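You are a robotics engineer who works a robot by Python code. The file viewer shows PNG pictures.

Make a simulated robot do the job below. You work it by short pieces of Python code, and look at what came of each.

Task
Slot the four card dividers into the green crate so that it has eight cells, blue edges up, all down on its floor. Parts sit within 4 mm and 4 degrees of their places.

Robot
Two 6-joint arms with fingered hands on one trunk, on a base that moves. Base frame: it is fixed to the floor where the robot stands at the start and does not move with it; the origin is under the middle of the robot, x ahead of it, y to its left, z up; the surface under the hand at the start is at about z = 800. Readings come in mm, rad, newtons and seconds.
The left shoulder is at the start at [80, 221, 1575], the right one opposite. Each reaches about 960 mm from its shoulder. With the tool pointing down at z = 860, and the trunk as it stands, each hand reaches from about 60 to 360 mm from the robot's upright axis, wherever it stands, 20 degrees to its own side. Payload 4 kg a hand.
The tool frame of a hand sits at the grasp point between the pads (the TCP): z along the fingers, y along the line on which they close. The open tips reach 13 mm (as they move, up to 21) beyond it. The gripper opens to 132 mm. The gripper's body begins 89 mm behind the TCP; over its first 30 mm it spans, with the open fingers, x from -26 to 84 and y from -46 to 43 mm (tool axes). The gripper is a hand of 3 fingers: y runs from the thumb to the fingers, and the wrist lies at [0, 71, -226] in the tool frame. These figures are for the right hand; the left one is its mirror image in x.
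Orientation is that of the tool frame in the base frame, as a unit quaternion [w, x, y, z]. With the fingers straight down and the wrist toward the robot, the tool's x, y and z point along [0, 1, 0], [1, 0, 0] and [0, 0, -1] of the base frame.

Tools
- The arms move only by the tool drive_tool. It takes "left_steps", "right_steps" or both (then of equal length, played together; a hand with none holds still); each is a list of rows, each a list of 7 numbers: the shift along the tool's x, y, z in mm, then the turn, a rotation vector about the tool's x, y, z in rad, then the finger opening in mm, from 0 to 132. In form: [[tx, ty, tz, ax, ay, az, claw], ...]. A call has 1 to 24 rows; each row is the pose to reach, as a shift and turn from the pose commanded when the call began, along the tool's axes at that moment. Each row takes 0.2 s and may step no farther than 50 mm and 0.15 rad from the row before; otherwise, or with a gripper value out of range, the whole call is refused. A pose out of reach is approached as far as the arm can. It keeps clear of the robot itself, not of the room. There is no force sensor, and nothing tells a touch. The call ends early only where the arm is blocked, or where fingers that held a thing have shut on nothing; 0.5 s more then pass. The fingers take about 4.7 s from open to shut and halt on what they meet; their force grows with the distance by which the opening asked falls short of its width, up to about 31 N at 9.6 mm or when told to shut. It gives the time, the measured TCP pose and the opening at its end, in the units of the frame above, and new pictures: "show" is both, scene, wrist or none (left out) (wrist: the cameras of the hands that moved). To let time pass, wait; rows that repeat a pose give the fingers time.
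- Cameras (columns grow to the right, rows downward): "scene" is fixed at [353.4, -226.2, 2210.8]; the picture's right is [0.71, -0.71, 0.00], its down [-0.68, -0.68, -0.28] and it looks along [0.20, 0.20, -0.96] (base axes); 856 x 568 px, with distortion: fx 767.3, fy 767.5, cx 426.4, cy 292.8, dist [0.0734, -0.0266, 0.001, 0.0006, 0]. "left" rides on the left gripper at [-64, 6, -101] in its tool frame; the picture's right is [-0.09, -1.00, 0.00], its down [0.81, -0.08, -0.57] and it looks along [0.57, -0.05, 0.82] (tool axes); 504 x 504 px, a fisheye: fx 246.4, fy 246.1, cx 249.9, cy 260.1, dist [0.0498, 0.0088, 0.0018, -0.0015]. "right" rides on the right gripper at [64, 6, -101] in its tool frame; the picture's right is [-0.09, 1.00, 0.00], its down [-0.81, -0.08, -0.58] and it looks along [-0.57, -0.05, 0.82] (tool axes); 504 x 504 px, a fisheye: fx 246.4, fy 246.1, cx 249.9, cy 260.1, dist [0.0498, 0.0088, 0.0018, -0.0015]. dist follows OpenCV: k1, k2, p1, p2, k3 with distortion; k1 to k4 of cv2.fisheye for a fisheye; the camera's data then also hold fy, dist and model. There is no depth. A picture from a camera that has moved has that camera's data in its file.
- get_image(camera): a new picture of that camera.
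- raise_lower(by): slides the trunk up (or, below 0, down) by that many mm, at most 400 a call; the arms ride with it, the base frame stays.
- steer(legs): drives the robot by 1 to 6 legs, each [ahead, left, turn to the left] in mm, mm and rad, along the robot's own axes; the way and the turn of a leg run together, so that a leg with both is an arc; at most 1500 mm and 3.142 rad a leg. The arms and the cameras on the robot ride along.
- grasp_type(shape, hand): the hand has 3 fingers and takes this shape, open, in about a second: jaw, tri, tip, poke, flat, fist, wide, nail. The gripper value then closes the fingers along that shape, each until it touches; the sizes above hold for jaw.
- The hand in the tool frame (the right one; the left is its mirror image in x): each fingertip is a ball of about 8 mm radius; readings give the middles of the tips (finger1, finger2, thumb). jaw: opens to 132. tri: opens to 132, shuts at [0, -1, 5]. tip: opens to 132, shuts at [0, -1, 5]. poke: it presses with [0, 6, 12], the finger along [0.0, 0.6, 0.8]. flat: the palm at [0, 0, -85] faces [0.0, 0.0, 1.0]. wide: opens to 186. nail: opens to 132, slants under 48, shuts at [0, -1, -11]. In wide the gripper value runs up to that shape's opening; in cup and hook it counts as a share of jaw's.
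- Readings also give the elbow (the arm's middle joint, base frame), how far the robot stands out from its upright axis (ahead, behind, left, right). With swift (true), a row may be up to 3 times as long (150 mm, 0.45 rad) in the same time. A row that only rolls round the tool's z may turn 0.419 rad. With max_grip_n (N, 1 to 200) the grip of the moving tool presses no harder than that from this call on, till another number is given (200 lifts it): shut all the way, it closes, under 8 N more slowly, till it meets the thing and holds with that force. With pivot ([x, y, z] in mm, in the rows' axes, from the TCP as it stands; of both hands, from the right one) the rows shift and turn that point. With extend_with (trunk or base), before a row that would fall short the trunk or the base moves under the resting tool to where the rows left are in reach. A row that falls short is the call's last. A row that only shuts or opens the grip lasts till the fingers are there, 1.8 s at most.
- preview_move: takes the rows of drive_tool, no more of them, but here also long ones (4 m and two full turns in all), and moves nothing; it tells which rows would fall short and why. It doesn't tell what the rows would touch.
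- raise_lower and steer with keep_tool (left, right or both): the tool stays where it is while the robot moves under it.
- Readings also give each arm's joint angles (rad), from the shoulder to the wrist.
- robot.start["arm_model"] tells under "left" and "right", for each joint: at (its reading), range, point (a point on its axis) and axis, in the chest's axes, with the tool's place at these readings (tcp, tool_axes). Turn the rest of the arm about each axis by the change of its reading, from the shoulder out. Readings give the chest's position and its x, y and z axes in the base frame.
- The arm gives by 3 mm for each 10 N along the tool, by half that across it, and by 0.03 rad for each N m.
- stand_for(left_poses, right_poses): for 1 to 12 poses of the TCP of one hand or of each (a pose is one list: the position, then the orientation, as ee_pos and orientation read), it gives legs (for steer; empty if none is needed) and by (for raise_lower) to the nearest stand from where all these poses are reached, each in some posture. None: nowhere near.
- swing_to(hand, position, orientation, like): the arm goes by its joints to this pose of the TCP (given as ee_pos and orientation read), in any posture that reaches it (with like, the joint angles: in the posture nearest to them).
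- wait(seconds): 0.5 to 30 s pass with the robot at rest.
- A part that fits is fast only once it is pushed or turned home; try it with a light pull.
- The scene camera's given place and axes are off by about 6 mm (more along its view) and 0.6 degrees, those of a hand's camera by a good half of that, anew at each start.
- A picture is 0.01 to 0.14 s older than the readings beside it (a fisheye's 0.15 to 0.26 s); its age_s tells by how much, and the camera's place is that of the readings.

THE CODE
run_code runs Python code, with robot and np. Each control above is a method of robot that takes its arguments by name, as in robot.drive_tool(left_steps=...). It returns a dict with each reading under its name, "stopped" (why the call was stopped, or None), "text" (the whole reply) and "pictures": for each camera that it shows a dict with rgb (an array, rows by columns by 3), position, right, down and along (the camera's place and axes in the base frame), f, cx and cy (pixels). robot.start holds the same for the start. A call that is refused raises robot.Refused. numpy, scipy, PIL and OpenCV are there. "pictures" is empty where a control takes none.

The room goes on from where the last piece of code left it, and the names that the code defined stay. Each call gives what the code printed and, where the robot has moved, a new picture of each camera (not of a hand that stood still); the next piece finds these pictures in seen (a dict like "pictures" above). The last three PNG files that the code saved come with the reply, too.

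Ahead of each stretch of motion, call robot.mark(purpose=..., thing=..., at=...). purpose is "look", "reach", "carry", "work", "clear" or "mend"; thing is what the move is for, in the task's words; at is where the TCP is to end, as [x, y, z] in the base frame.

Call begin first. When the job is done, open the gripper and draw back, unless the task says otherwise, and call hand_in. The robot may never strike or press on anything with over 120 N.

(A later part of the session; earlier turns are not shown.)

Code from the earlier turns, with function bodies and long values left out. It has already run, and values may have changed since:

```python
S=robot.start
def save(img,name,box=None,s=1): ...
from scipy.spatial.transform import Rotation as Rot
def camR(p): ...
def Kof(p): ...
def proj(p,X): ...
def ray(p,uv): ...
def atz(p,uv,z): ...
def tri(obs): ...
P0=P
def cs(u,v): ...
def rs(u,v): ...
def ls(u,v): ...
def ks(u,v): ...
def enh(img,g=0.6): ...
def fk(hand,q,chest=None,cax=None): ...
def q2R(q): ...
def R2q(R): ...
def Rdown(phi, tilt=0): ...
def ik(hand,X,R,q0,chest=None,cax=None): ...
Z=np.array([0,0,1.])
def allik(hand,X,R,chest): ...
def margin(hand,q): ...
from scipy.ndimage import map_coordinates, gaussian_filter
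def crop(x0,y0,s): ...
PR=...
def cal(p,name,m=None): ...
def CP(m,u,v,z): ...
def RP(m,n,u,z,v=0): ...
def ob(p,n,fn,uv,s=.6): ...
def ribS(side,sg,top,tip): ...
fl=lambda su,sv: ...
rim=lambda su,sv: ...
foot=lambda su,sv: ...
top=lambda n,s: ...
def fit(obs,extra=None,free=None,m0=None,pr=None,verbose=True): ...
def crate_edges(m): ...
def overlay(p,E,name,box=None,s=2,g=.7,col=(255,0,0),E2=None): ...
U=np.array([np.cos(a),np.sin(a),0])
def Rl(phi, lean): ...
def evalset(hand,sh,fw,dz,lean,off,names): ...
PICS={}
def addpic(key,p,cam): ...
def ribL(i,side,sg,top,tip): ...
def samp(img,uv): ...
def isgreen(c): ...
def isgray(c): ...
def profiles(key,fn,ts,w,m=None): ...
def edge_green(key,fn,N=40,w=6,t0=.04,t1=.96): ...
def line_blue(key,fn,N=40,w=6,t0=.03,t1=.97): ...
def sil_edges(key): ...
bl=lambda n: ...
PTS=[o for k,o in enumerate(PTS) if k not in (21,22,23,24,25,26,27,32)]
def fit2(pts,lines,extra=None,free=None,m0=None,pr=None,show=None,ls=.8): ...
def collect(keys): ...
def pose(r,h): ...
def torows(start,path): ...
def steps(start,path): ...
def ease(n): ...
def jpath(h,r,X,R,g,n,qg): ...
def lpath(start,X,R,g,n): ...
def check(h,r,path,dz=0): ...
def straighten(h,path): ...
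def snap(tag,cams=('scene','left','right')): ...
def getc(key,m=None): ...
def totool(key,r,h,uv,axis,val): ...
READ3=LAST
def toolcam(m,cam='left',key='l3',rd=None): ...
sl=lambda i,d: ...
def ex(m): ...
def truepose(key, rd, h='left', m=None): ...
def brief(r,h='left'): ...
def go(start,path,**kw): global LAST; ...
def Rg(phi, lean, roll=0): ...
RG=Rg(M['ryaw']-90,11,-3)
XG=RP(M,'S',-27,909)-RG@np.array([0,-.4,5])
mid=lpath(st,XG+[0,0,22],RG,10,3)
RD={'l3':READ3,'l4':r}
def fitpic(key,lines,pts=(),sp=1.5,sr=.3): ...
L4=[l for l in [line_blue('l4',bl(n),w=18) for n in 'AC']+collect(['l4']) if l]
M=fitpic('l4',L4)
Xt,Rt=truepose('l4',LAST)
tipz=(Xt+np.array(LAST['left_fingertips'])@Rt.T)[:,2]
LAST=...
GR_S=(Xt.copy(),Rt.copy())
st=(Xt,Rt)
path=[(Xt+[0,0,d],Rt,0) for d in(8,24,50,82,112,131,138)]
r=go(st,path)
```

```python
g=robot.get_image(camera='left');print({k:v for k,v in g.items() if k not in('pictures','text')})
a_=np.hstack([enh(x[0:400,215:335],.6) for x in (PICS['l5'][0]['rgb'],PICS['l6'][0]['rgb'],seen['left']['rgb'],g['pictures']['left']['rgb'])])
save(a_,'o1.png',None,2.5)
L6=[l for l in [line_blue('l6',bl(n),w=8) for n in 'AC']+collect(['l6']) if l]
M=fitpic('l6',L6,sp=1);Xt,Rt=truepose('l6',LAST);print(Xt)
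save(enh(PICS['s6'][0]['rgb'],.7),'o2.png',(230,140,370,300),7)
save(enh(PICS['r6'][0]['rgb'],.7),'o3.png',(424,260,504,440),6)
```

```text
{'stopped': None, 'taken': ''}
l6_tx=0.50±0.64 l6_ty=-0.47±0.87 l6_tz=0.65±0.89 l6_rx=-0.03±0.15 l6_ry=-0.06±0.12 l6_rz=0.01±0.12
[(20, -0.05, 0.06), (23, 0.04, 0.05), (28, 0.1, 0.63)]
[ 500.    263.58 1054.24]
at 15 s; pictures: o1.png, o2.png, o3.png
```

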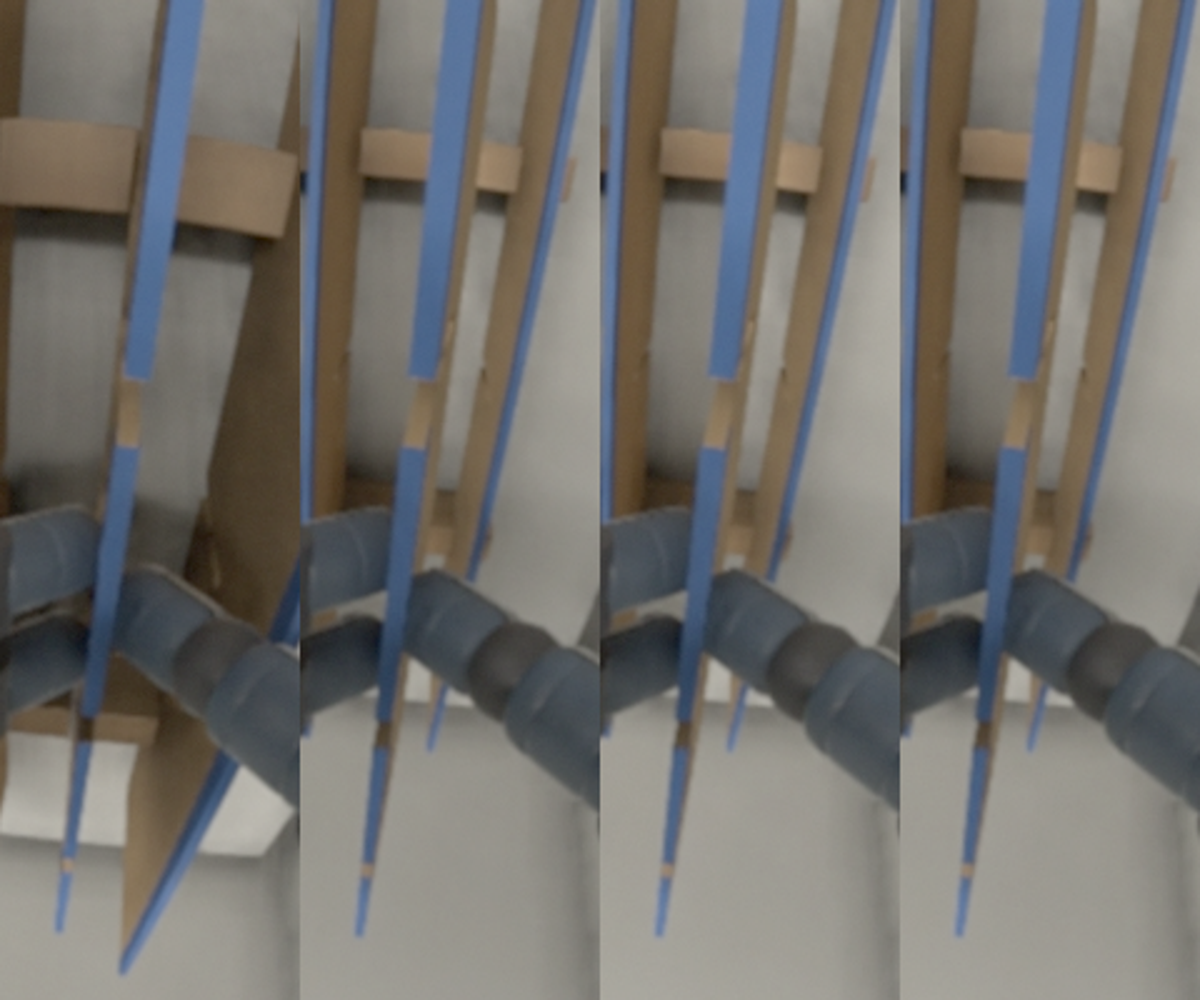

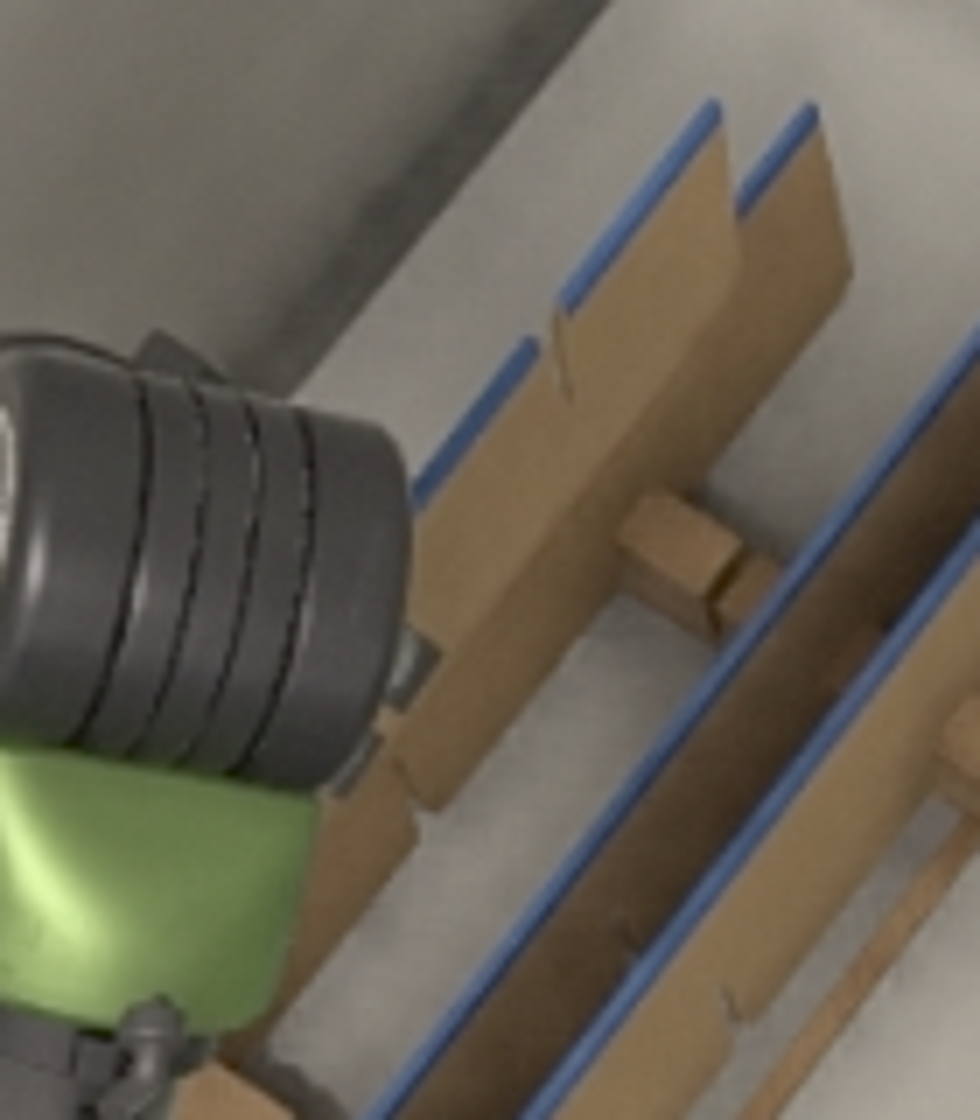

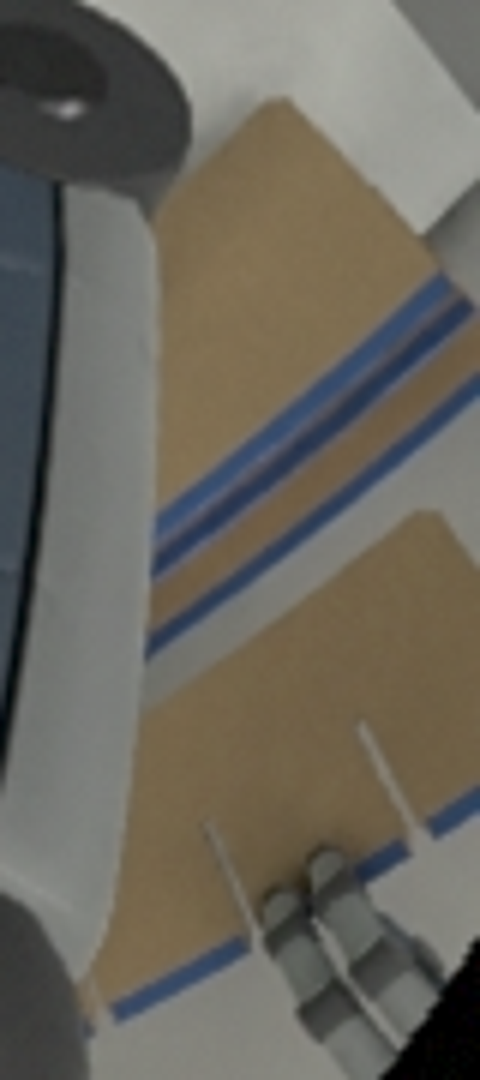

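```python
KK=['kx','ky','kz','kyaw','kpit','krol']
M['H']=117.5;M['th']=3.2
def KR(m): return Rot.from_euler('ZYX',[m['kyaw'],m['kpit'],m['krol']],degrees=True).as_matrix()
def KP(m,u,v,w): return np.array([m['kx'],m['ky'],m['kz']])+KR(m)@[u,v,w]
def setK(X,R,m=None):
    m=M if m is None else m;m.update(zip(KK,map(float,[*X,*Rot.from_matrix(R).as_euler('ZYX',degrees=True)])))
def getK(m=None):
    m=m or M;return np.array([m['kx'],m['ky'],m['kz']]),KR(m)
def rel(T,K): return T[1].T@(K[0]-T[0]),T[1].T@K[1]
def comp(T,I): return T[0]+T[1]@I[0],T[1]@I[1]
def toolfor(K,I):
    R=K[1]@I[1].T;return K[0]-R@I[0],R
def Rz(d): return Rot.from_euler('z',d,degrees=True).as_matrix()
def isbrown(c): return (c[...,0]>1.08*c[...,1])&(c[...,0]>1.35*c[...,2])
def edge_gen(key,fn,feat,inside,N=40,w=5,t0=.03,t1=.97,thr=1.,test=None,sig=2):
    # steepest fall of feat when going away from the point offset by 'inside' (3-vector)
    ts=np.linspace(t0,t1,N);uv,n,ok,s,pr=profiles(key,fn,ts,w);A,B=fn(M);X=A+ts[:,None]*(B-A)
    sg=np.sign(((proj(getc(key),X+inside)-uv)*n).sum(1));T=[];UV=[];NN=[]
    for i in np.where(ok)[0]:
        c=pr[i];g=np.gradient(gaussian_filter(feat(c),sig))*sg[i];j=g.argmax()
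        if j<6 or j>len(s)-7 or g[j]<thr: continue
        k=int(sg[i])
        if test and not test(c[j+6*k],c[np.clip(j-10*k,0,len(s)-1)]): continue
        ww=np.clip(g[j-4:j+5]-g[j]*.5,0,None);o=(ww*s[j-4:j+5]).sum()/ww.sum()
        T.append(ts[i]);UV.append(uv[i]+o*n[i]);NN.append(n[i])
    return (key,fn,np.array(T),np.array(UV),np.array(NN)) if len(T)>2 else None
kl=lambda L,v,w:(lambda m:(KP(m,-m[L],v*m['th']/2,-m['H'] if w=='b' else w),KP(m,m[L],v*m['th']/2,-m['H'] if w=='b' else w)))
def card_edges(L,m=None):
    m=m or M;return [kl(L,0,0)(m),kl(L,0,'b')(m)]+[(KP(m,s*m[L],0,0),KP(m,s*m[L],0,-m['H'])) for s in(1,-1)]
INH0=rel(GR_S,(RP(M,'S',0,M['ztop']),Rz(M['ryaw'])))
setK(*comp((Xt,Rt),INH0));M['krol']+=4;print({k:round(M[k],2) for k in KK})
cc=crop(150,0,2.8)
ksl=lambda i,d:(lambda m:KP(m,i*m['pit']+d*m['fl'],0,0))
def Spts(key,uvs): return [(key,f,np.array(u),.5) for f,u in zip([ksl(-1,-1),ksl(-1,1),ksl(0,-1),ksl(0,1),ksl(1,-1),ksl(1,1),lambda m:KP(m,m['Ls'],0,0)],uvs)]
def along_edges(key,L,us):
    # refine blue ends along the top line; us: list of (u,sign) sign=+1 blue ends going +u
    q=getc(key);out=[]
    for u,sg in us:
        p0=proj(q,KP(M,u,0,0))[0];d=proj(q,KP(M,u+.1,0,0))[0]-p0;d/=np.linalg.norm(d);s=np.arange(-3,3.01,.2)
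        c=samp(q['rgb'],p0+s[:,None]*d);g=-sg*np.gradient(gaussian_filter(c[:,2]-c[:,0],2));ww=np.clip(g-g.max()*.6,0,None);out.append(p0+d*(ww*s).sum()/ww.sum())
    return out
kp=Spts('l6',[cc(319,423),cc(310,502),cc(276,808),cc(272,838),cc(258,967),cc(256,983),cc(249,1049)])
def fitK(pts,lines,sig=(3,3,3,1,1,5),extra_free={}):
    pr={k:(M[k],s) for k,s in zip(KK,sig)};pr.update(extra_free)
    m,parts=fit2(pts,lines,None,list(pr),None,pr,show='all')
    if pts: print(np.array(parts[:len(pts)]).T)
    print([(l[0],len(p),round(float(p.mean()*.8),2),round(float(p.std()*.8),2)) for l,p in zip(lines,parts[len(pts):])]);return m
M=fitK(kp,[line_blue('l6',kl('Ls',0,0),w=14)],sig=(3,3,3,1,1,.01))
eb=edge_gen('l6',kl('Ls',1,'b'),lambda c:-c[:,2],-KR(M)[:,1],N=80,w=5,test=lambda i,o:isbrown(i) and not isbrown(o))
M=fitK(kp,[line_blue('l6',kl('Ls',0,0),w=14),eb])
INH=rel((Xt,Rt),getK());print(INH0[0],INH[0],np.degrees(Rot.from_matrix(INH0[1].T@INH[1]).as_rotvec()))
overlay(getc('l6'),[kl('Ls',0,0)(M)],'o1.png',(150,0,370,400),2.8,E2=[kl('Ls',1,'b')(M)])
overlay(getc('s6'),card_edges('Ls'),'o2.png',(230,140,370,300),7)
for k in 'xyz':
    M['r6_t'+k]=M['r3_t'+k];M['r6_r'+k]=M['r3_r'+k]
overlay(getc('r6'),card_edges('Ls')+[bl(n)(M) for n in 'ABC'],'o3.png',(424,260,504,440),6)
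for h in(140,125,60,0):
    X,R=toolfor((CP(M,0,0,M['zf']+M['H']+h),Rz(M['cyaw'])),INH);print(h,X);check('left',LAST,[(X,R,0)])
```

```text
{'kx': 527.55, 'ky': 268.63, 'kz': 1058.29, 'kyaw': 10.01, 'kpit': -0.05, 'krol': 3.91}
kx=526.22±0.51 ky=267.82±0.13 kz=1058.80±0.52 kyaw=10.89±0.06 kpit=0.28±0.27 krol=3.91±0.01
[[-0.57  0.08 -0.57 -0.06 -0.54 -0.21 -0.69]
 [ 1.02 -3.56  0.42 -0.18  0.58 -1.2   0.03]]
[('l6', 25, -0.12, 0.16)]
kx=526.13±0.47 ky=267.79±0.12 kz=1058.90±0.50 kyaw=10.89±0.05 kpit=0.34±0.27 krol=4.80±0.06
[[-0.61  0.03 -0.65 -0.14 -0.62 -0.28 -0.75]
 [ 0.86 -3.61  0.52 -0.09  0.57 -1.23 -0.09]]
[('l6', 28, -0.11, 0.17), ('l6', 47, -0.01, 0.16)]
[28.26  0.04  1.35] [26.86  0.65  0.48] [4.88 0.42 0.86]
140 [ 690.64 -135.   1057.  ]
left 0.04j6
125 [ 690.64 -135.   1042.  ]
left 0.07j6
60 [ 690.64 -135.    977.  ]
left 0.22j6
0 [ 690.64 -135.    917.  ]
left 0.39j6
at 15 s; pictures: o1.png, o2.png, o3.png
```

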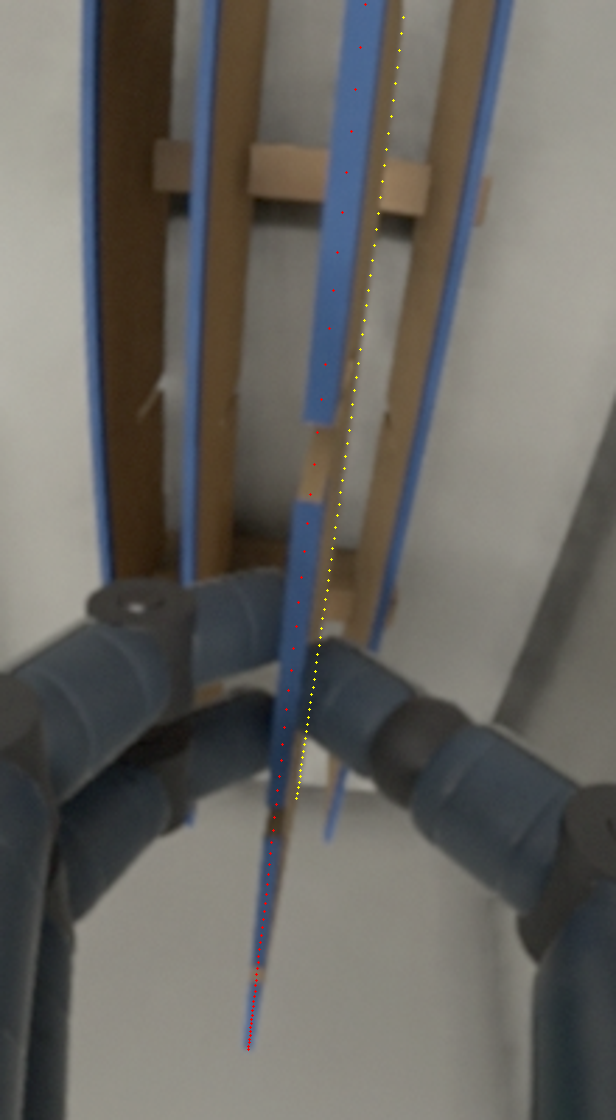

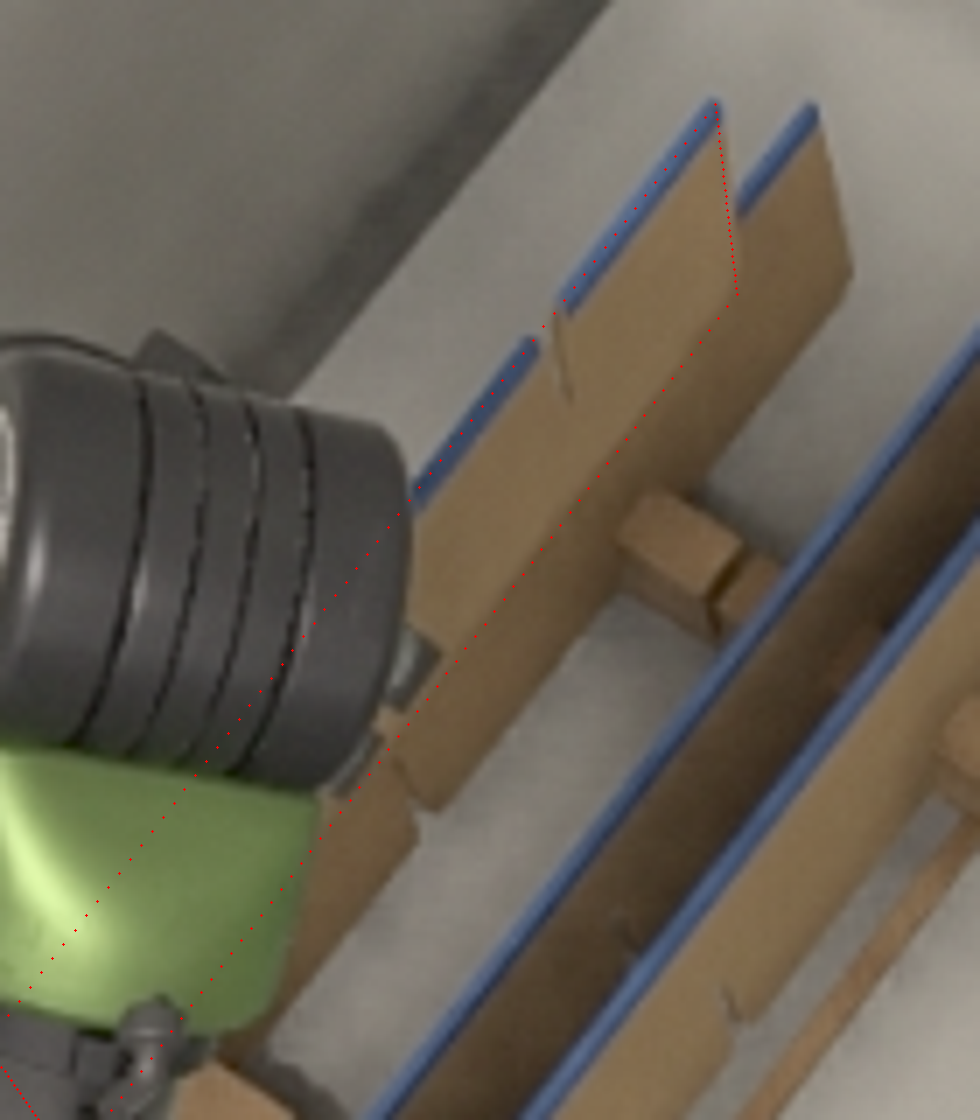

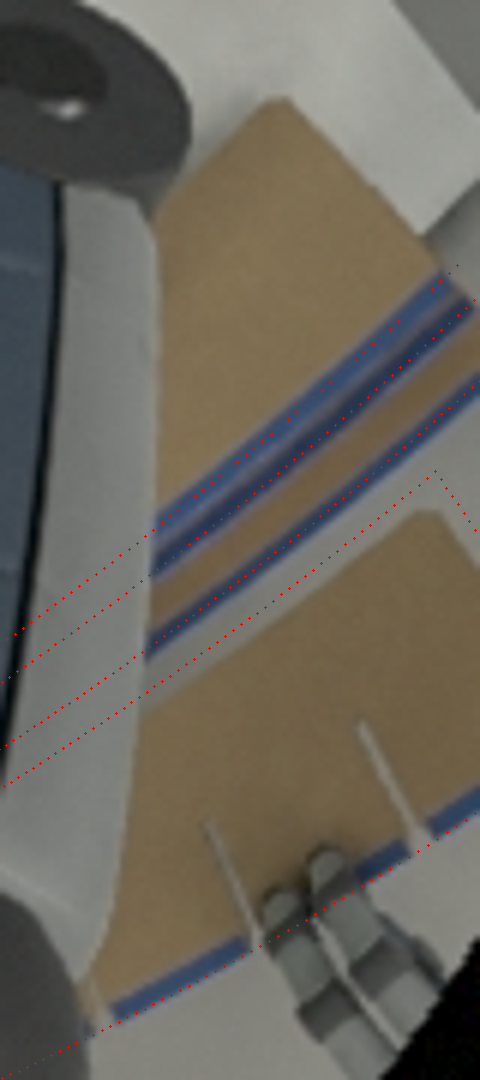

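```python
brn=lambda c:c[:,0]-c[:,2]
er=edge_gen('r6',kl('Ls',-1,'b'),brn,Z,N=60,w=7,test=lambda i,o:isbrown(i) and isgray(o))
et=edge_gen('r6',kl('Ls',1,0),lambda c:-c[:,0],-Z,N=60,w=4,test=lambda i,o:i[2]>i[1]+8 and isgray(o))
M=fitK(kp,[line_blue('l6',kl('Ls',0,0),w=14),eb,er,et],extra_free={'H':(110,10),'r6_rx':(M['r6_rx'],.15),'r6_ry':(M['r6_ry'],.15)})
INH=rel((Xt,Rt),getK())
def Ktarget(u,v,yaw,zb): return (CP(M,u,v,zb+M['H']),Rz(M['cyaw']+yaw))
for zb in(M['zr']+14,M['zf'],M['zf']-4):
    X,R=toolfor(Ktarget(0,0,0,zb),INH);print(X);check('left',LAST,[(X,R,0)])
X,R=toolfor(Ktarget(0,0,0,M['zr']+10),INH)
st=(Xt,Rt);path=lpath(st,X+[0,0,12],R,0,16)
path=[(x-[0,0,12*max(0,(i-12)/3)**1.5],r_,g) for i,(x,r_,g) in enumerate(path)]
check('left',LAST,path);t=robot.preview_move(left_steps=torows(st,path+[(*toolfor(Ktarget(0,0,0,M['zf']-3),INH),0)]))['text'];print(t)
if t.startswith('every'):
    robot.mark(purpose='carry',thing='short card divider',at=toolfor(Ktarget(0,0,0,M['zf']),INH)[0].tolist())
    r=go(st,path);snap(7);RD['l7']=r
```

```text
kx=526.17±0.44 ky=267.80±0.11 kz=1058.86±0.46 kyaw=10.89±0.04 kpit=0.30±0.23 krol=4.88±0.06 H=109.09±1.05 r6_rx=-0.02±0.10 r6_ry=0.10±0.12
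[[-0.62  0.03 -0.64 -0.12 -0.61 -0.27 -0.74]
 [ 0.9  -3.63  0.47 -0.13  0.59 -1.19 -0.  ]]
[('l6', 28, -0.11, 0.17), ('l6', 47, -0.0, 0.16), ('r6', 7, 0.2, 0.81), ('r6', 18, -0.0, 0.07)]
[ 690.6  -135.01 1040.45]
left 0.08j6
[ 690.6  -135.01  908.65]
left 0.41j6
[ 690.6  -135.01  904.65]
left 0.43j6
left 0.26j6 0.23j6 0.20j6 0.17j6 0.14j6 0.11j6 0.08j6 0.06j6 0.04j6 0.03j6 0.02j6 0.02j6 0.03j6 0.04j6 0.06j6 0.09j6
every row is in reach
left fingertips at the last pose, as now bent (base frame): [[680.0, -144.0, 898.0], [703.0, -140.0, 903.0], [689.0, -129.0, 902.0]]
t 18.4 stopped None pos [689.0, -135.8, 1036.0] q [0.058, 0.99, 0.081, 0.102] open 0.9 tips [[-11.9, 5.7, 5.4], [12.4, 6.5, 5.5], [-0.2, -6.3, 1.7]] j [-0.38, 0.6, 0.0, 1.239, -0.616, -1.937, -1.152] chest [30.4, -186.8, 1500.4]
err [-1.6  -0.79 -0.45] [ 0.03 -0.18  0.14]
at 18 s; pictures: scene, left
```

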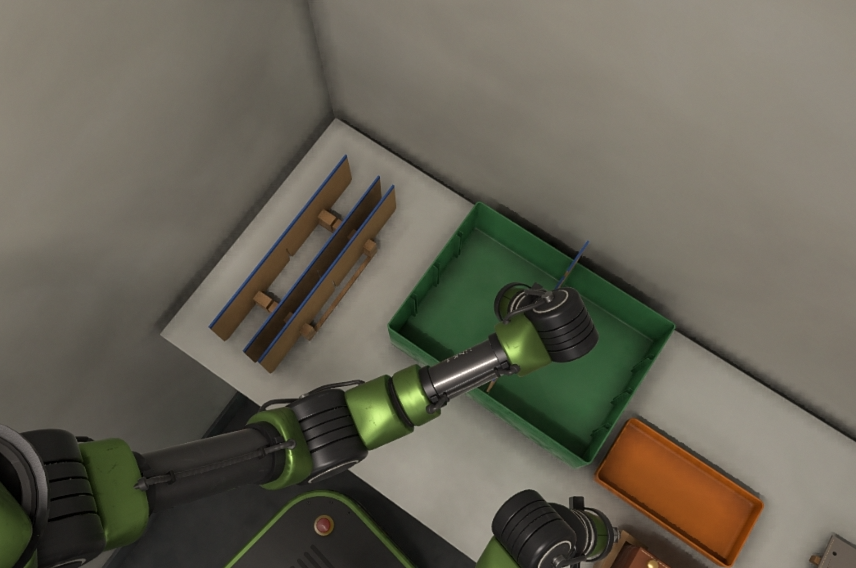

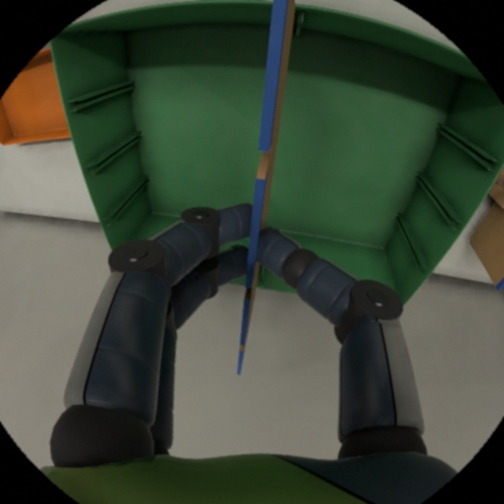

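```python
def same(k,k0):
    for a in 'tr':
        for x in 'xyz': M[f'{k}_{a}{x}']=M[f'{k0}_{a}{x}']
same('r7','r3')
L7=collect(['l7'])
M=fitpic('l7',L7,sp=1);Xt,Rt=truepose('l7',LAST);print(Xt)
setK(*comp((Xt,Rt),INH))
def incrate(X,m=None):
    m=m or M;return Rz(m['cyaw']).T@(X-[m['cx'],m['cy'],0])
def report(L):
    for s in(-1,0,1): print(s,'top',incrate(KP(M,s*M[L],0,0)),'bottom',incrate(KP(M,s*M[L],0,-M['H'])))
report('Ls')
overlay(getc('l7'),crate_edges(M),'o1.png',(30,0,504,400),2.5,g=.6,E2=[kl('Ls',1,'b')(M),kl('Ls',0,0)(M)])
overlay(getc('l7'),crate_edges(M),'o2.png',(245,0,345,70),10,g=.6,E2=[kl('Ls',1,'b')(M),kl('Ls',0,0)(M)])
overlay(getc('r7'),crate_edges(M),'o3.png',(200,280,400,460),5.5,E2=card_edges('Ls'))
```

```text
l7_tx=0.00±0.90 l7_ty=-0.21±0.66 l7_tz=1.48±0.24 l7_rx=0.11±0.14 l7_ry=-0.19±0.10 l7_rz=-0.01±0.14
[(4, -0.33, 0.33), (25, -0.03, 0.27), (13, 0.04, 0.15), (24, 0.03, 0.21)]
[ 689.88 -136.19 1034.73]
-1 top [-142.52   -0.44 1040.01] bottom [-142.97   -0.59  930.92]
0 top [  -0.89   -1.18 1039.43] bottom [ -1.34  -1.33 930.34]
1 top [ 140.73   -1.92 1038.84] bottom [140.28  -2.08 929.75]
at 18 s; pictures: o1.png, o2.png, o3.png
```

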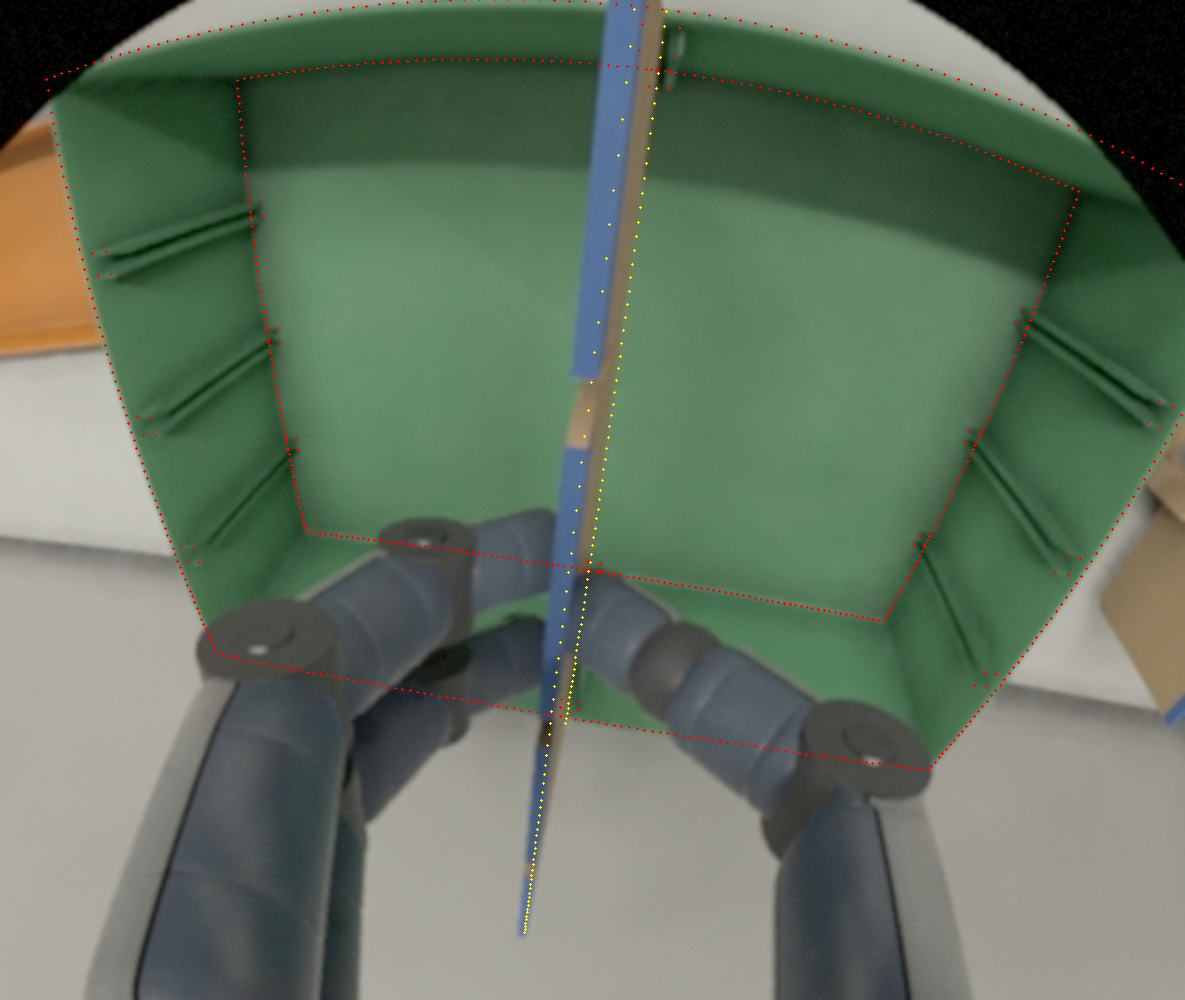

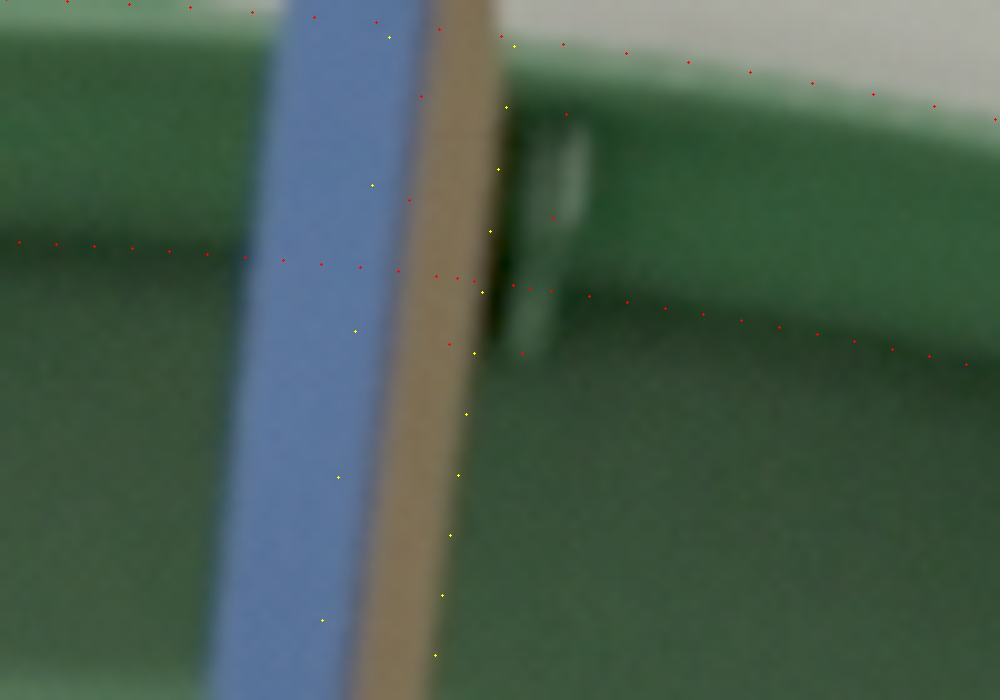

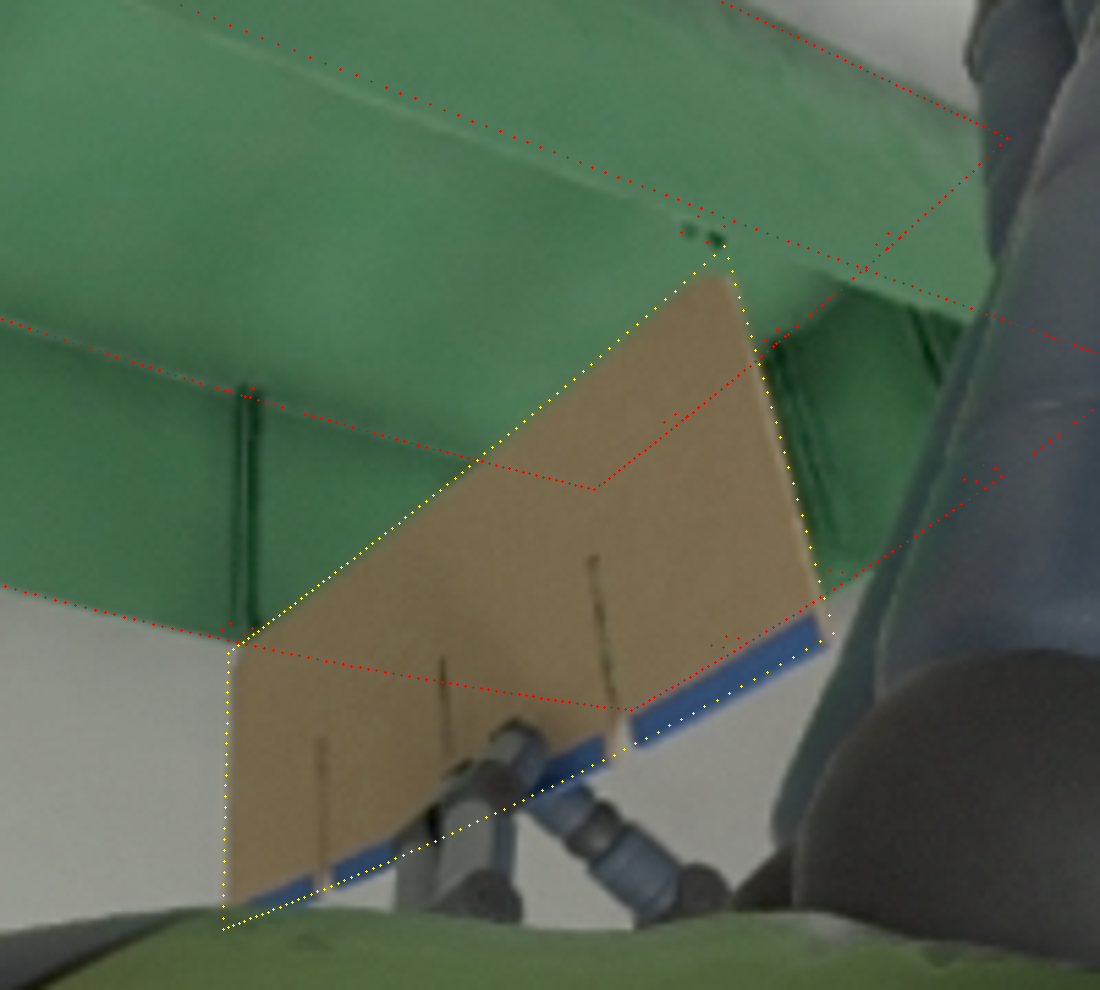

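```python
TT=[]
for k,rd in [('l0',S)]+list(RD.items()):
    p=PICS[k][0];X,R=pose(rd,'left');TT.append((R.T@(p['position']-X),R.T@camR(p)));print(k,TT[-1][0],np.degrees(Rot.from_matrix(TT[0][1].T@TT[-1][1]).as_rotvec()))
NOM=(np.median([t[0] for t in TT],0),Rot.from_matrix([t[1] for t in TT]).mean().as_matrix());print(NOM)
def toolcam(m,cam='left',key=None,rd=None):
    p=dict(P0['left']);p['position']=NOM[0];p['right'],p['down'],p['along']=NOM[1].T
    q=cal(p,cam,m);q['f']=p['f']*(1+m[cam+'_f']);q['fy']=p['fy']*(1+m[cam+'_f']);q['cx']=p['cx']+m[cam+'_px'];q['cy']=p['cy']+m[cam+'_py'];d=p['dist'].copy();d[0]+=m[cam+'_k'];q['dist']=d
    return q
def edge_green(key,fn,N=40,w=7,t0=.04,t1=.96):
    ts=np.linspace(t0,t1,N);uv,n,ok,s,pr=profiles(key,fn,ts,w);T=[];UV=[];NN=[]
    for i in np.where(ok)[0]:
        c=pr[i]
        if isgreen(c[0]) and isgray(c[-1]): sg=1
        elif isgreen(c[-1]) and isgray(c[0]): sg=-1
        else: continue
        g=-np.gradient(gaussian_filter(c[:,1]-.6*c[:,0]-.4*c[:,2],2.5))*sg;j=g.argmax()
        if j<8 or j>len(s)-9 or g[j]<.8: continue
        ww=np.clip(g[j-7:j+8]-g[j]*.4,0,None);o=(ww*s[j-7:j+8]).sum()/ww.sum()
        T.append(ts[i]);UV.append(uv[i]+o*n[i]);NN.append(n[i])
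    return (key,fn,np.array(T),np.array(UV),np.array(NN)) if len(T)>2 else None
save(enh(PICS['r1'][0]['rgb'],.6)[60:120,115:185],'o1.png',None,14)
save(enh(PICS['l7'][0]['rgb'],.6),'o2.png',(230,240,290,310),14)
save(enh(PICS['s7'][0]['rgb'],.6),'o3.png',(540,230,610,300),14)
for l in collect(['r0','r1','l7','r3','s3','l6','l1']):
    k,fn,T,UV,NN=l;A,B=fn(M);X=A+T[:,None]*(B-A);d=((proj(getc(k),X)-UV)*NN).sum(1);print(k,incrate((A+B)/2),len(T),d.mean().round(2),d.std().round(2),d[::4])
```

```text
l0 [ -63.7     7.18 -100.7 ] [0. 0. 0.]
l3 [ -64.17    5.91 -102.21] [-0.15  0.07 -0.1 ]
l4 [ -65.35    5.08 -101.2 ] [-0.06 -0.07 -0.18]
l5 [ -65.35    5.08 -101.2 ] [-0.05 -0.09 -0.2 ]
l6 [-64.5    6.03 -99.56] [ 0.07  0.04 -0.03]
l7 [ -64.3     6.82 -101.27] [ 0.01 -0.1  -0.18]
(array([ -64.4 ,    5.97, -101.2 ]), array([[-0.09,  0.81,  0.57],
       [-1.  , -0.08, -0.05],
       [ 0.  , -0.57,  0.82]]))
r0 [145.2   -0.   922.17] 21 -1.57 0.25 [-1.35 -1.27 -1.43 -1.6  -1.75 -2.03]
r0 [ -0.   206.25 922.17] 36 -0.21 0.12 [-0.28 -0.38 -0.16 -0.23 -0.28 -0.08 -0.22 -0.08 -0.  ]
r0 [-145.2     0.    922.17] 36 1.12 0.18 [0.89 1.08 0.99 1.13 1.37 1.03 1.17 1.14 1.29]
r0 [   0.   -206.25  922.17] 16 -0.66 0.11 [-0.73 -0.7  -0.49 -0.74]
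r1 [145.2   -0.   922.17] 19 -1.47 0.51 [-0.71 -1.21 -1.38 -1.84 -2.1 ]
r1 [-145.2     0.    922.17] 28 1.06 0.24 [0.74 0.92 0.86 1.09 1.16 1.32 1.3 ]
r1 [   0.   -206.25  922.17] 15 -0.87 0.23 [-0.41 -1.19 -0.86 -0.81]
l7 [145.2   -0.   922.17] 5 -0.62 0.23 [-0.52 -0.49]
l7 [ -0.   206.25 922.17] 24 0.58 0.22 [0.97 0.9  0.5  0.56 0.72 0.38]
l7 [-145.2     0.    922.17] 11 0.25 0.13 [0.08 0.36 0.26]
l7 [   0.   -206.25  922.17] 24 -0.54 0.16 [-0.9  -0.58 -0.41 -0.43 -0.55 -0.48]
r3 [145.2   -0.   922.17] 40 -0.15 0.08 [-0.15 -0.22 -0.08 -0.2  -0.24 -0.4  -0.15 -0.03 -0.18 -0.03]
r3 [ -0.   206.25 922.17] 17 0.2 0.17 [0.49 0.35 0.21 0.11 0.05]
s3 [ -0.   206.25 922.17] 40 0.49 0.09 [0.49 0.45 0.53 0.39 0.5  0.7  0.34 0.62 0.61 0.51]
s3 [   0.   -206.25  922.17] 27 -1.36 0.12 [-1.44 -1.53 -1.47 -1.29 -1.35 -1.26 -1.19]
l6 [145.2   -0.   922.17] 27 -0.15 0.17 [ 0.11 -0.03 -0.18 -0.23 -0.07 -0.27 -0.46]
l1 [145.2   -0.   922.17] 21 -2.5 0.43 [-3.06 -2.97 -2.73 -2.24 -1.81 -2.06]
l1 [ -0.   206.25 922.17] 32 -0.02 0.27 [-0.66 -0.22 -0.2  -0.23  0.13  0.29  0.27  0.16]
at 18 s; pictures: o1.png, o2.png, o3.png
```

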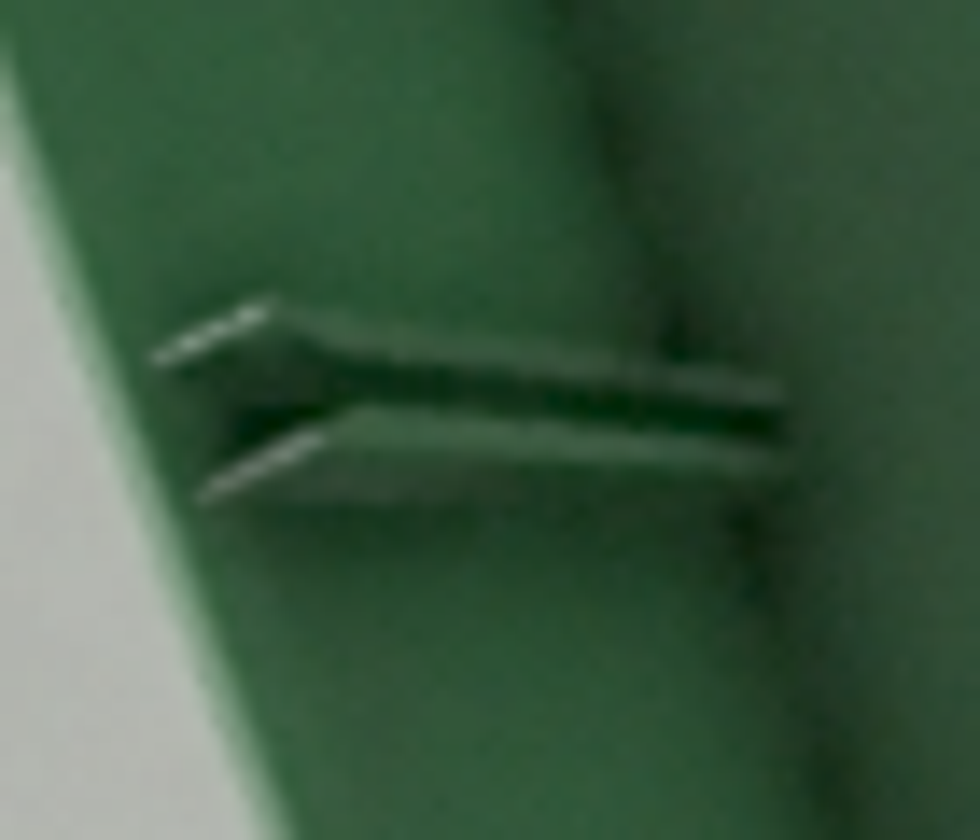

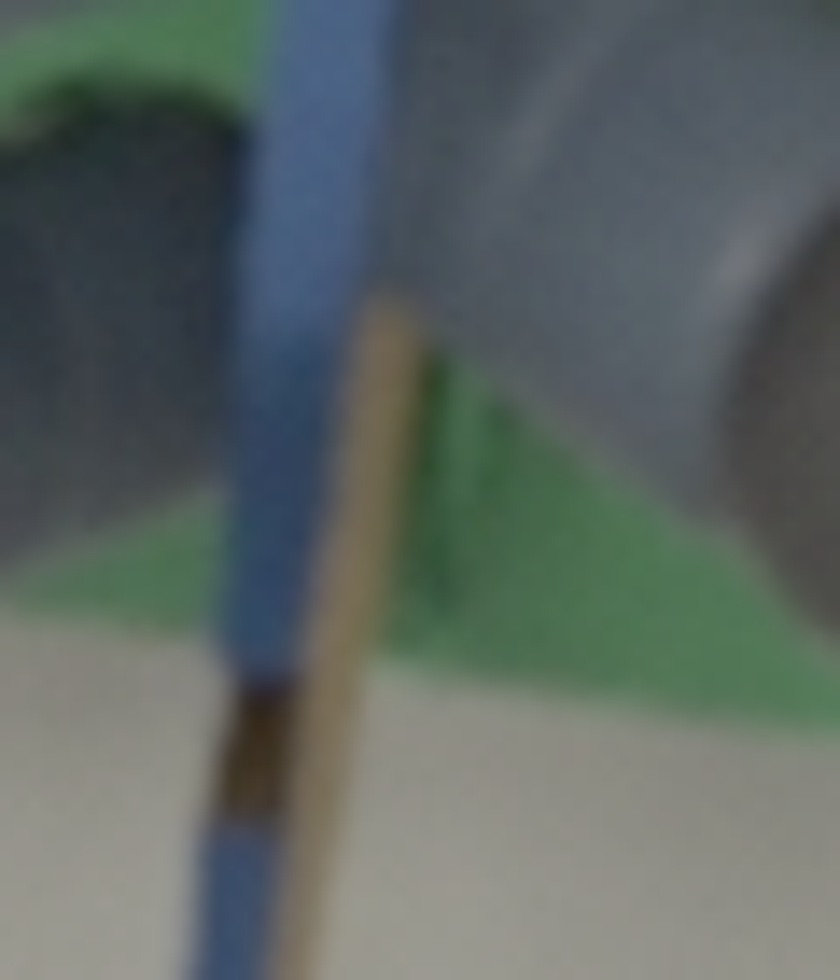

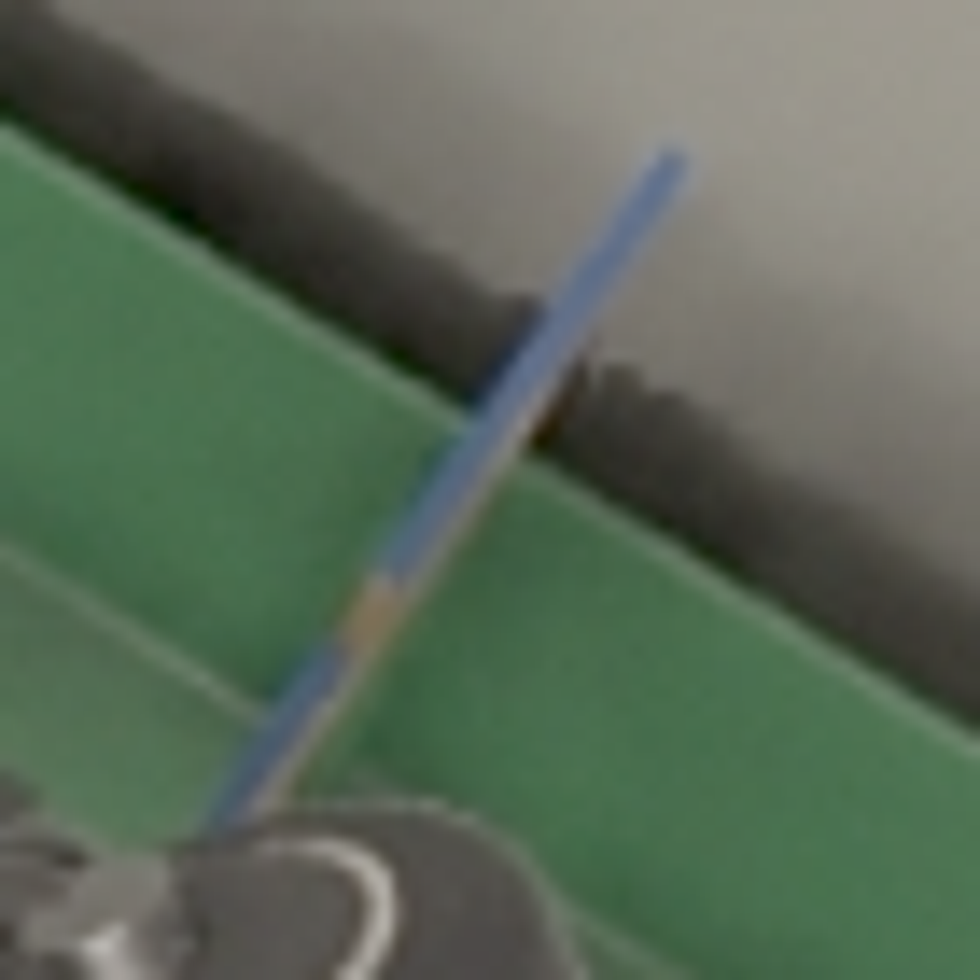

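```python
cr=crop(115,60,14)
for (sg,tp,tip),uv in zip([(1,1,0),(1,1,1),(-1,1,0),(-1,1,1),(1,0,1),(-1,0,1)],[(152,361),(275,307),(198,497),(328,431),(785,388),(785,460)]): PTS.append(('r1',ribS(-1,sg,tp,tip),np.array(cr(*uv)),.35))
c10=crop(245,0,10)
for (sg,tp,tip),uv in zip([(1,1,0),(1,1,1),(1,0,1)],[(580,125),(572,225),(522,358)]): PTS.append(('l7',ribS(-1,sg,tp,tip),np.array(c10(*uv)),.5))
c25=crop(30,0,2.5)
PTS+= [('l7',fl(-1,-1),np.array(c25(238,80)),1),('l7',fl(-1,1),np.array(c25(1080,190)),1),('l7',fl(1,1),np.array(c25(887,618)),1)]
bl=lambda n:(lambda m:(RP(m,n,-m['Ls' if n=='S' else 'Ll'],m['ztop']-3),RP(m,n,m['Ls' if n=='S' else 'Ll'],m['ztop']-3)))
ks_=['r0','r1','r2','r7','l1','l2','l3','l4','l6','l7','s3']
LG=collect(ks_)
LB=[l for l in [line_blue(k,bl(n),w=5 if k[0]=='s' else (7 if k in('l0','l1') else 12)) for k in('s0','s1','l0','l1','l2','l3') for n in 'ABSC']+[line_blue('l6',bl(n),w=8) for n in 'AC'] if l]
kp7=[('l7',)+o[1:] for o in kp];kp7[1]=kp7[1][:3]+(2,)
c55=crop(200,280,5.5);cs14=crop(540,230,14)
kp7+=[('s7',lambda m:KP(m,m['Ls'],0,0),np.array(cs14(678,148)),.5),('s7',ksl(1,1),np.array(cs14(388,580)),.5),('s7',ksl(1,-1),np.array(cs14(342,643)),.6)]
KL7=[line_blue('l7',kl('Ls',0,0),w=14),edge_gen('l7',kl('Ls',1,'b'),lambda c:c[:,0]-c[:,1],-KR(M)[:,1],N=60,w=5,test=lambda i,o:isbrown(i) and isgreen(o)),
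 edge_gen('r7',kl('Ls',-1,'b'),lambda c:c[:,0]-c[:,1],Z,N=30,w=5,t0=.06,t1=.94),
 edge_gen('r7',kl('Ls',1,0),lambda c:c[:,2]-c[:,0],-Z,N=40,w=4,test=lambda i,o:i[2]>i[1]+8 and abs(o[0]-o[1])<8 and o[0]>50,thr=.7),
 edge_gen('r7',lambda m:(KP(m,-m['Ls'],1.6,-20),KP(m,-m['Ls'],1.6,-95)),lambda c:c[:,0]-c[:,1],U,N=15,w=4),
 edge_gen('r7',lambda m:(KP(m,m['Ls'],-1.6,-20),KP(m,m['Ls'],-1.6,-95)),brn,-U,N=15,w=4,thr=.5)]
KL7=[l for l in KL7 if l]
pr=dict(PR);pr={k:v for k,v in pr.items() if k.split('_')[0] not in PICS or k.split('_')[0] in ks_+['l0']}
pr.update({k:(M[k],s) for k,s in zip(KK,(5,5,5,2,2,5))});pr['H']=(109,5)
M,parts=fit2(PTS+kp7,LG+LB+KL7,ex,pr=pr,ls=.7)
for l,p in zip(LG+LB+KL7,parts[len(PTS)+len(kp7):]): print(l[0],len(p),round(p.mean()*.7,2),round(p.std()*.7,2),end=' | ')
print();print(np.array(parts[len(PTS)-12:len(PTS)+len(kp7)]).T);report('Ls')
Xt,Rt=truepose('l7',LAST);print(Xt,pose(LAST,'left')[0])
overlay(getc('l7'),crate_edges(M),'o2.png',(245,0,345,70),10,g=.6,E2=[kl('Ls',1,'b')(M),kl('Ls',0,0)(M)])
overlay(getc('r7'),crate_edges(M),'o3.png',(200,280,400,460),5.5,E2=card_edges('Ls'))
overlay(getc('l7'),crate_edges(M),'o1.png',(230,240,290,310),14,g=.6,E2=[kl('Ls',1,'b')(M),kl('Ls',0,0)(M)])
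```

```text
cx=716.70±0.56 cy=-129.02±0.64 cyaw=9.63±0.10 a=142.09±0.42 b=202.64±0.51 t=3.72±0.31 zr=924.72±0.96 zf=805.09±1.34 zt=801.49±1.65 zg=920.12±1.13 rd=8.12±0.30 gt=4.82±0.15 gb=3.69±0.29 ryaw=9.94±0.10 ztop=922.42±0.78 Ll=200.22±0.60 Ls=140.49±0.47 Ax=539.97±0.94 Ay=197.73±0.53 Bx=533.79±0.94 By=233.09±0.54 Sx=527.40±0.66 Sy=268.67±0.58 Cx=521.15±1.08 Cy=303.98±0.62 scene_tx=4.74±4.53 scene_rx=0.57±0.17 scene_ty=2.61±3.84 scene_ry=0.12±0.19 scene_tz=-10.76±3.86 scene_rz=0.62±0.10 left_tx=-1.21±0.37 left_rx=-0.37±0.12 left_ty=0.04±0.47 left_ry=-0.15±0.11 left_tz=4.29±0.74 left_rz=0.18±0.09 right_tx=0.12±0.80 right_rx=-0.12±0.11 right_ty=-0.59±0.92 right_ry=0.05±0.12 right_tz=-1.50±1.42 right_rz=-0.13±0.11 pit=71.99±0.26 left_f=0.00±0.00 left_k=0.00±0.00 left_px=0.15±0.39 left_py=-0.22±0.44 right_f=0.00±0.00 right_k=-0.00±0.00 right_px=-0.07±0.38 right_py=-0.17±0.42 scene_f=-0.00±0.00 scene_k=-0.00±0.00 scene_px=-0.08±0.41 scene_py=0.01±0.40 fl=4.85±0.17 kx=715.53±0.64 ky=-132.56±0.60 kz=1043.12±0.87 kyaw=9.37±0.12 kpit=-0.09±0.17 krol=0.36±0.09 H=110.32±0.61
r0 21 0.09 0.09 | r0 36 -0.09 0.1 | r0 36 0.17 0.17 | r0 16 0.04 0.09 | r1 19 0.02 0.16 | r1 28 -0.01 0.09 | r1 15 -0.03 0.14 | r2 40 0.01 0.1 | r2 21 0.02 0.12 | r7 21 -0.03 0.1 | l1 21 0.03 0.15 | l1 32 -0.05 0.15 | l2 24 0.05 0.39 | l3 19 -0.05 0.13 | l4 15 -0.02 0.12 | l6 27 0.04 0.18 | l7 5 0.25 0.23 | l7 24 -0.01 0.17 | l7 11 0.05 0.18 | l7 24 -0.09 0.16 | s3 40 0.1 0.1 | s3 27 -0.04 0.08 | s0 40 0.02 0.07 | s0 35 0.07 0.08 | s0 33 0.0 0.08 | s0 36 -0.05 0.04 | s1 22 -0.01 0.06 | s1 30 0.06 0.1 | s1 33 -0.0 0.07 | s1 40 -0.04 0.04 | l0 17 0.06 0.12 | l0 19 0.1 0.23 | l0 11 -0.01 0.1 | l0 15 -0.21 0.08 | l1 18 -0.19 0.08 | l1 20 0.13 0.11 | l1 19 0.08 0.09 | l1 20 0.05 0.08 | l2 18 0.1 0.04 | l2 19 -0.09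 0.14 | l2 34 -0.07 0.06 | l2 34 0.06 0.1 | l3 17 0.01 0.09 | l3 22 -0.08 0.14 | l3 33 0.02 0.1 | l3 29 0.04 0.13 | l6 20 -0.06 0.05 | l6 23 0.05 0.06 | l7 30 -0.06 0.2 | l7 36 0.05 0.51 | r7 30 -0.01 0.11 | r7 16 -0.03 0.34 | r7 15 0.04 0.21 | r7 15 -0.08 0.11 | 
[[ 1.42 -2.71  1.71 -3.91 -1.95  2.97  0.12 -1.26  0.42 -0.78 -0.31 -1.61 -0.42  0.04 -0.41  0.05 -0.47 -0.16 -0.62 -0.18 -0.47 -0.27]
 [-1.14 -0.3  -2.6   0.98  0.98  0.64 -3.03 -0.21 -1.08 -0.84  0.04  1.34  0.46 -0.84 -0.15 -0.28  0.61 -0.92  0.03  0.71 -0.28  0.07]]
-1 top [-142.23   -2.67 1042.9 ] bottom [-142.06   -1.99  932.59]
0 top [  -1.74   -3.3  1043.12] bottom [ -1.57  -2.61 932.8 ]
1 top [ 138.75   -3.92 1043.33] bottom [138.92  -3.23 933.01]
[ 688.84 -137.23 1035.68] [ 689.  -135.8 1036. ]
at 18 s; pictures: o2.png, o3.png, o1.png
```

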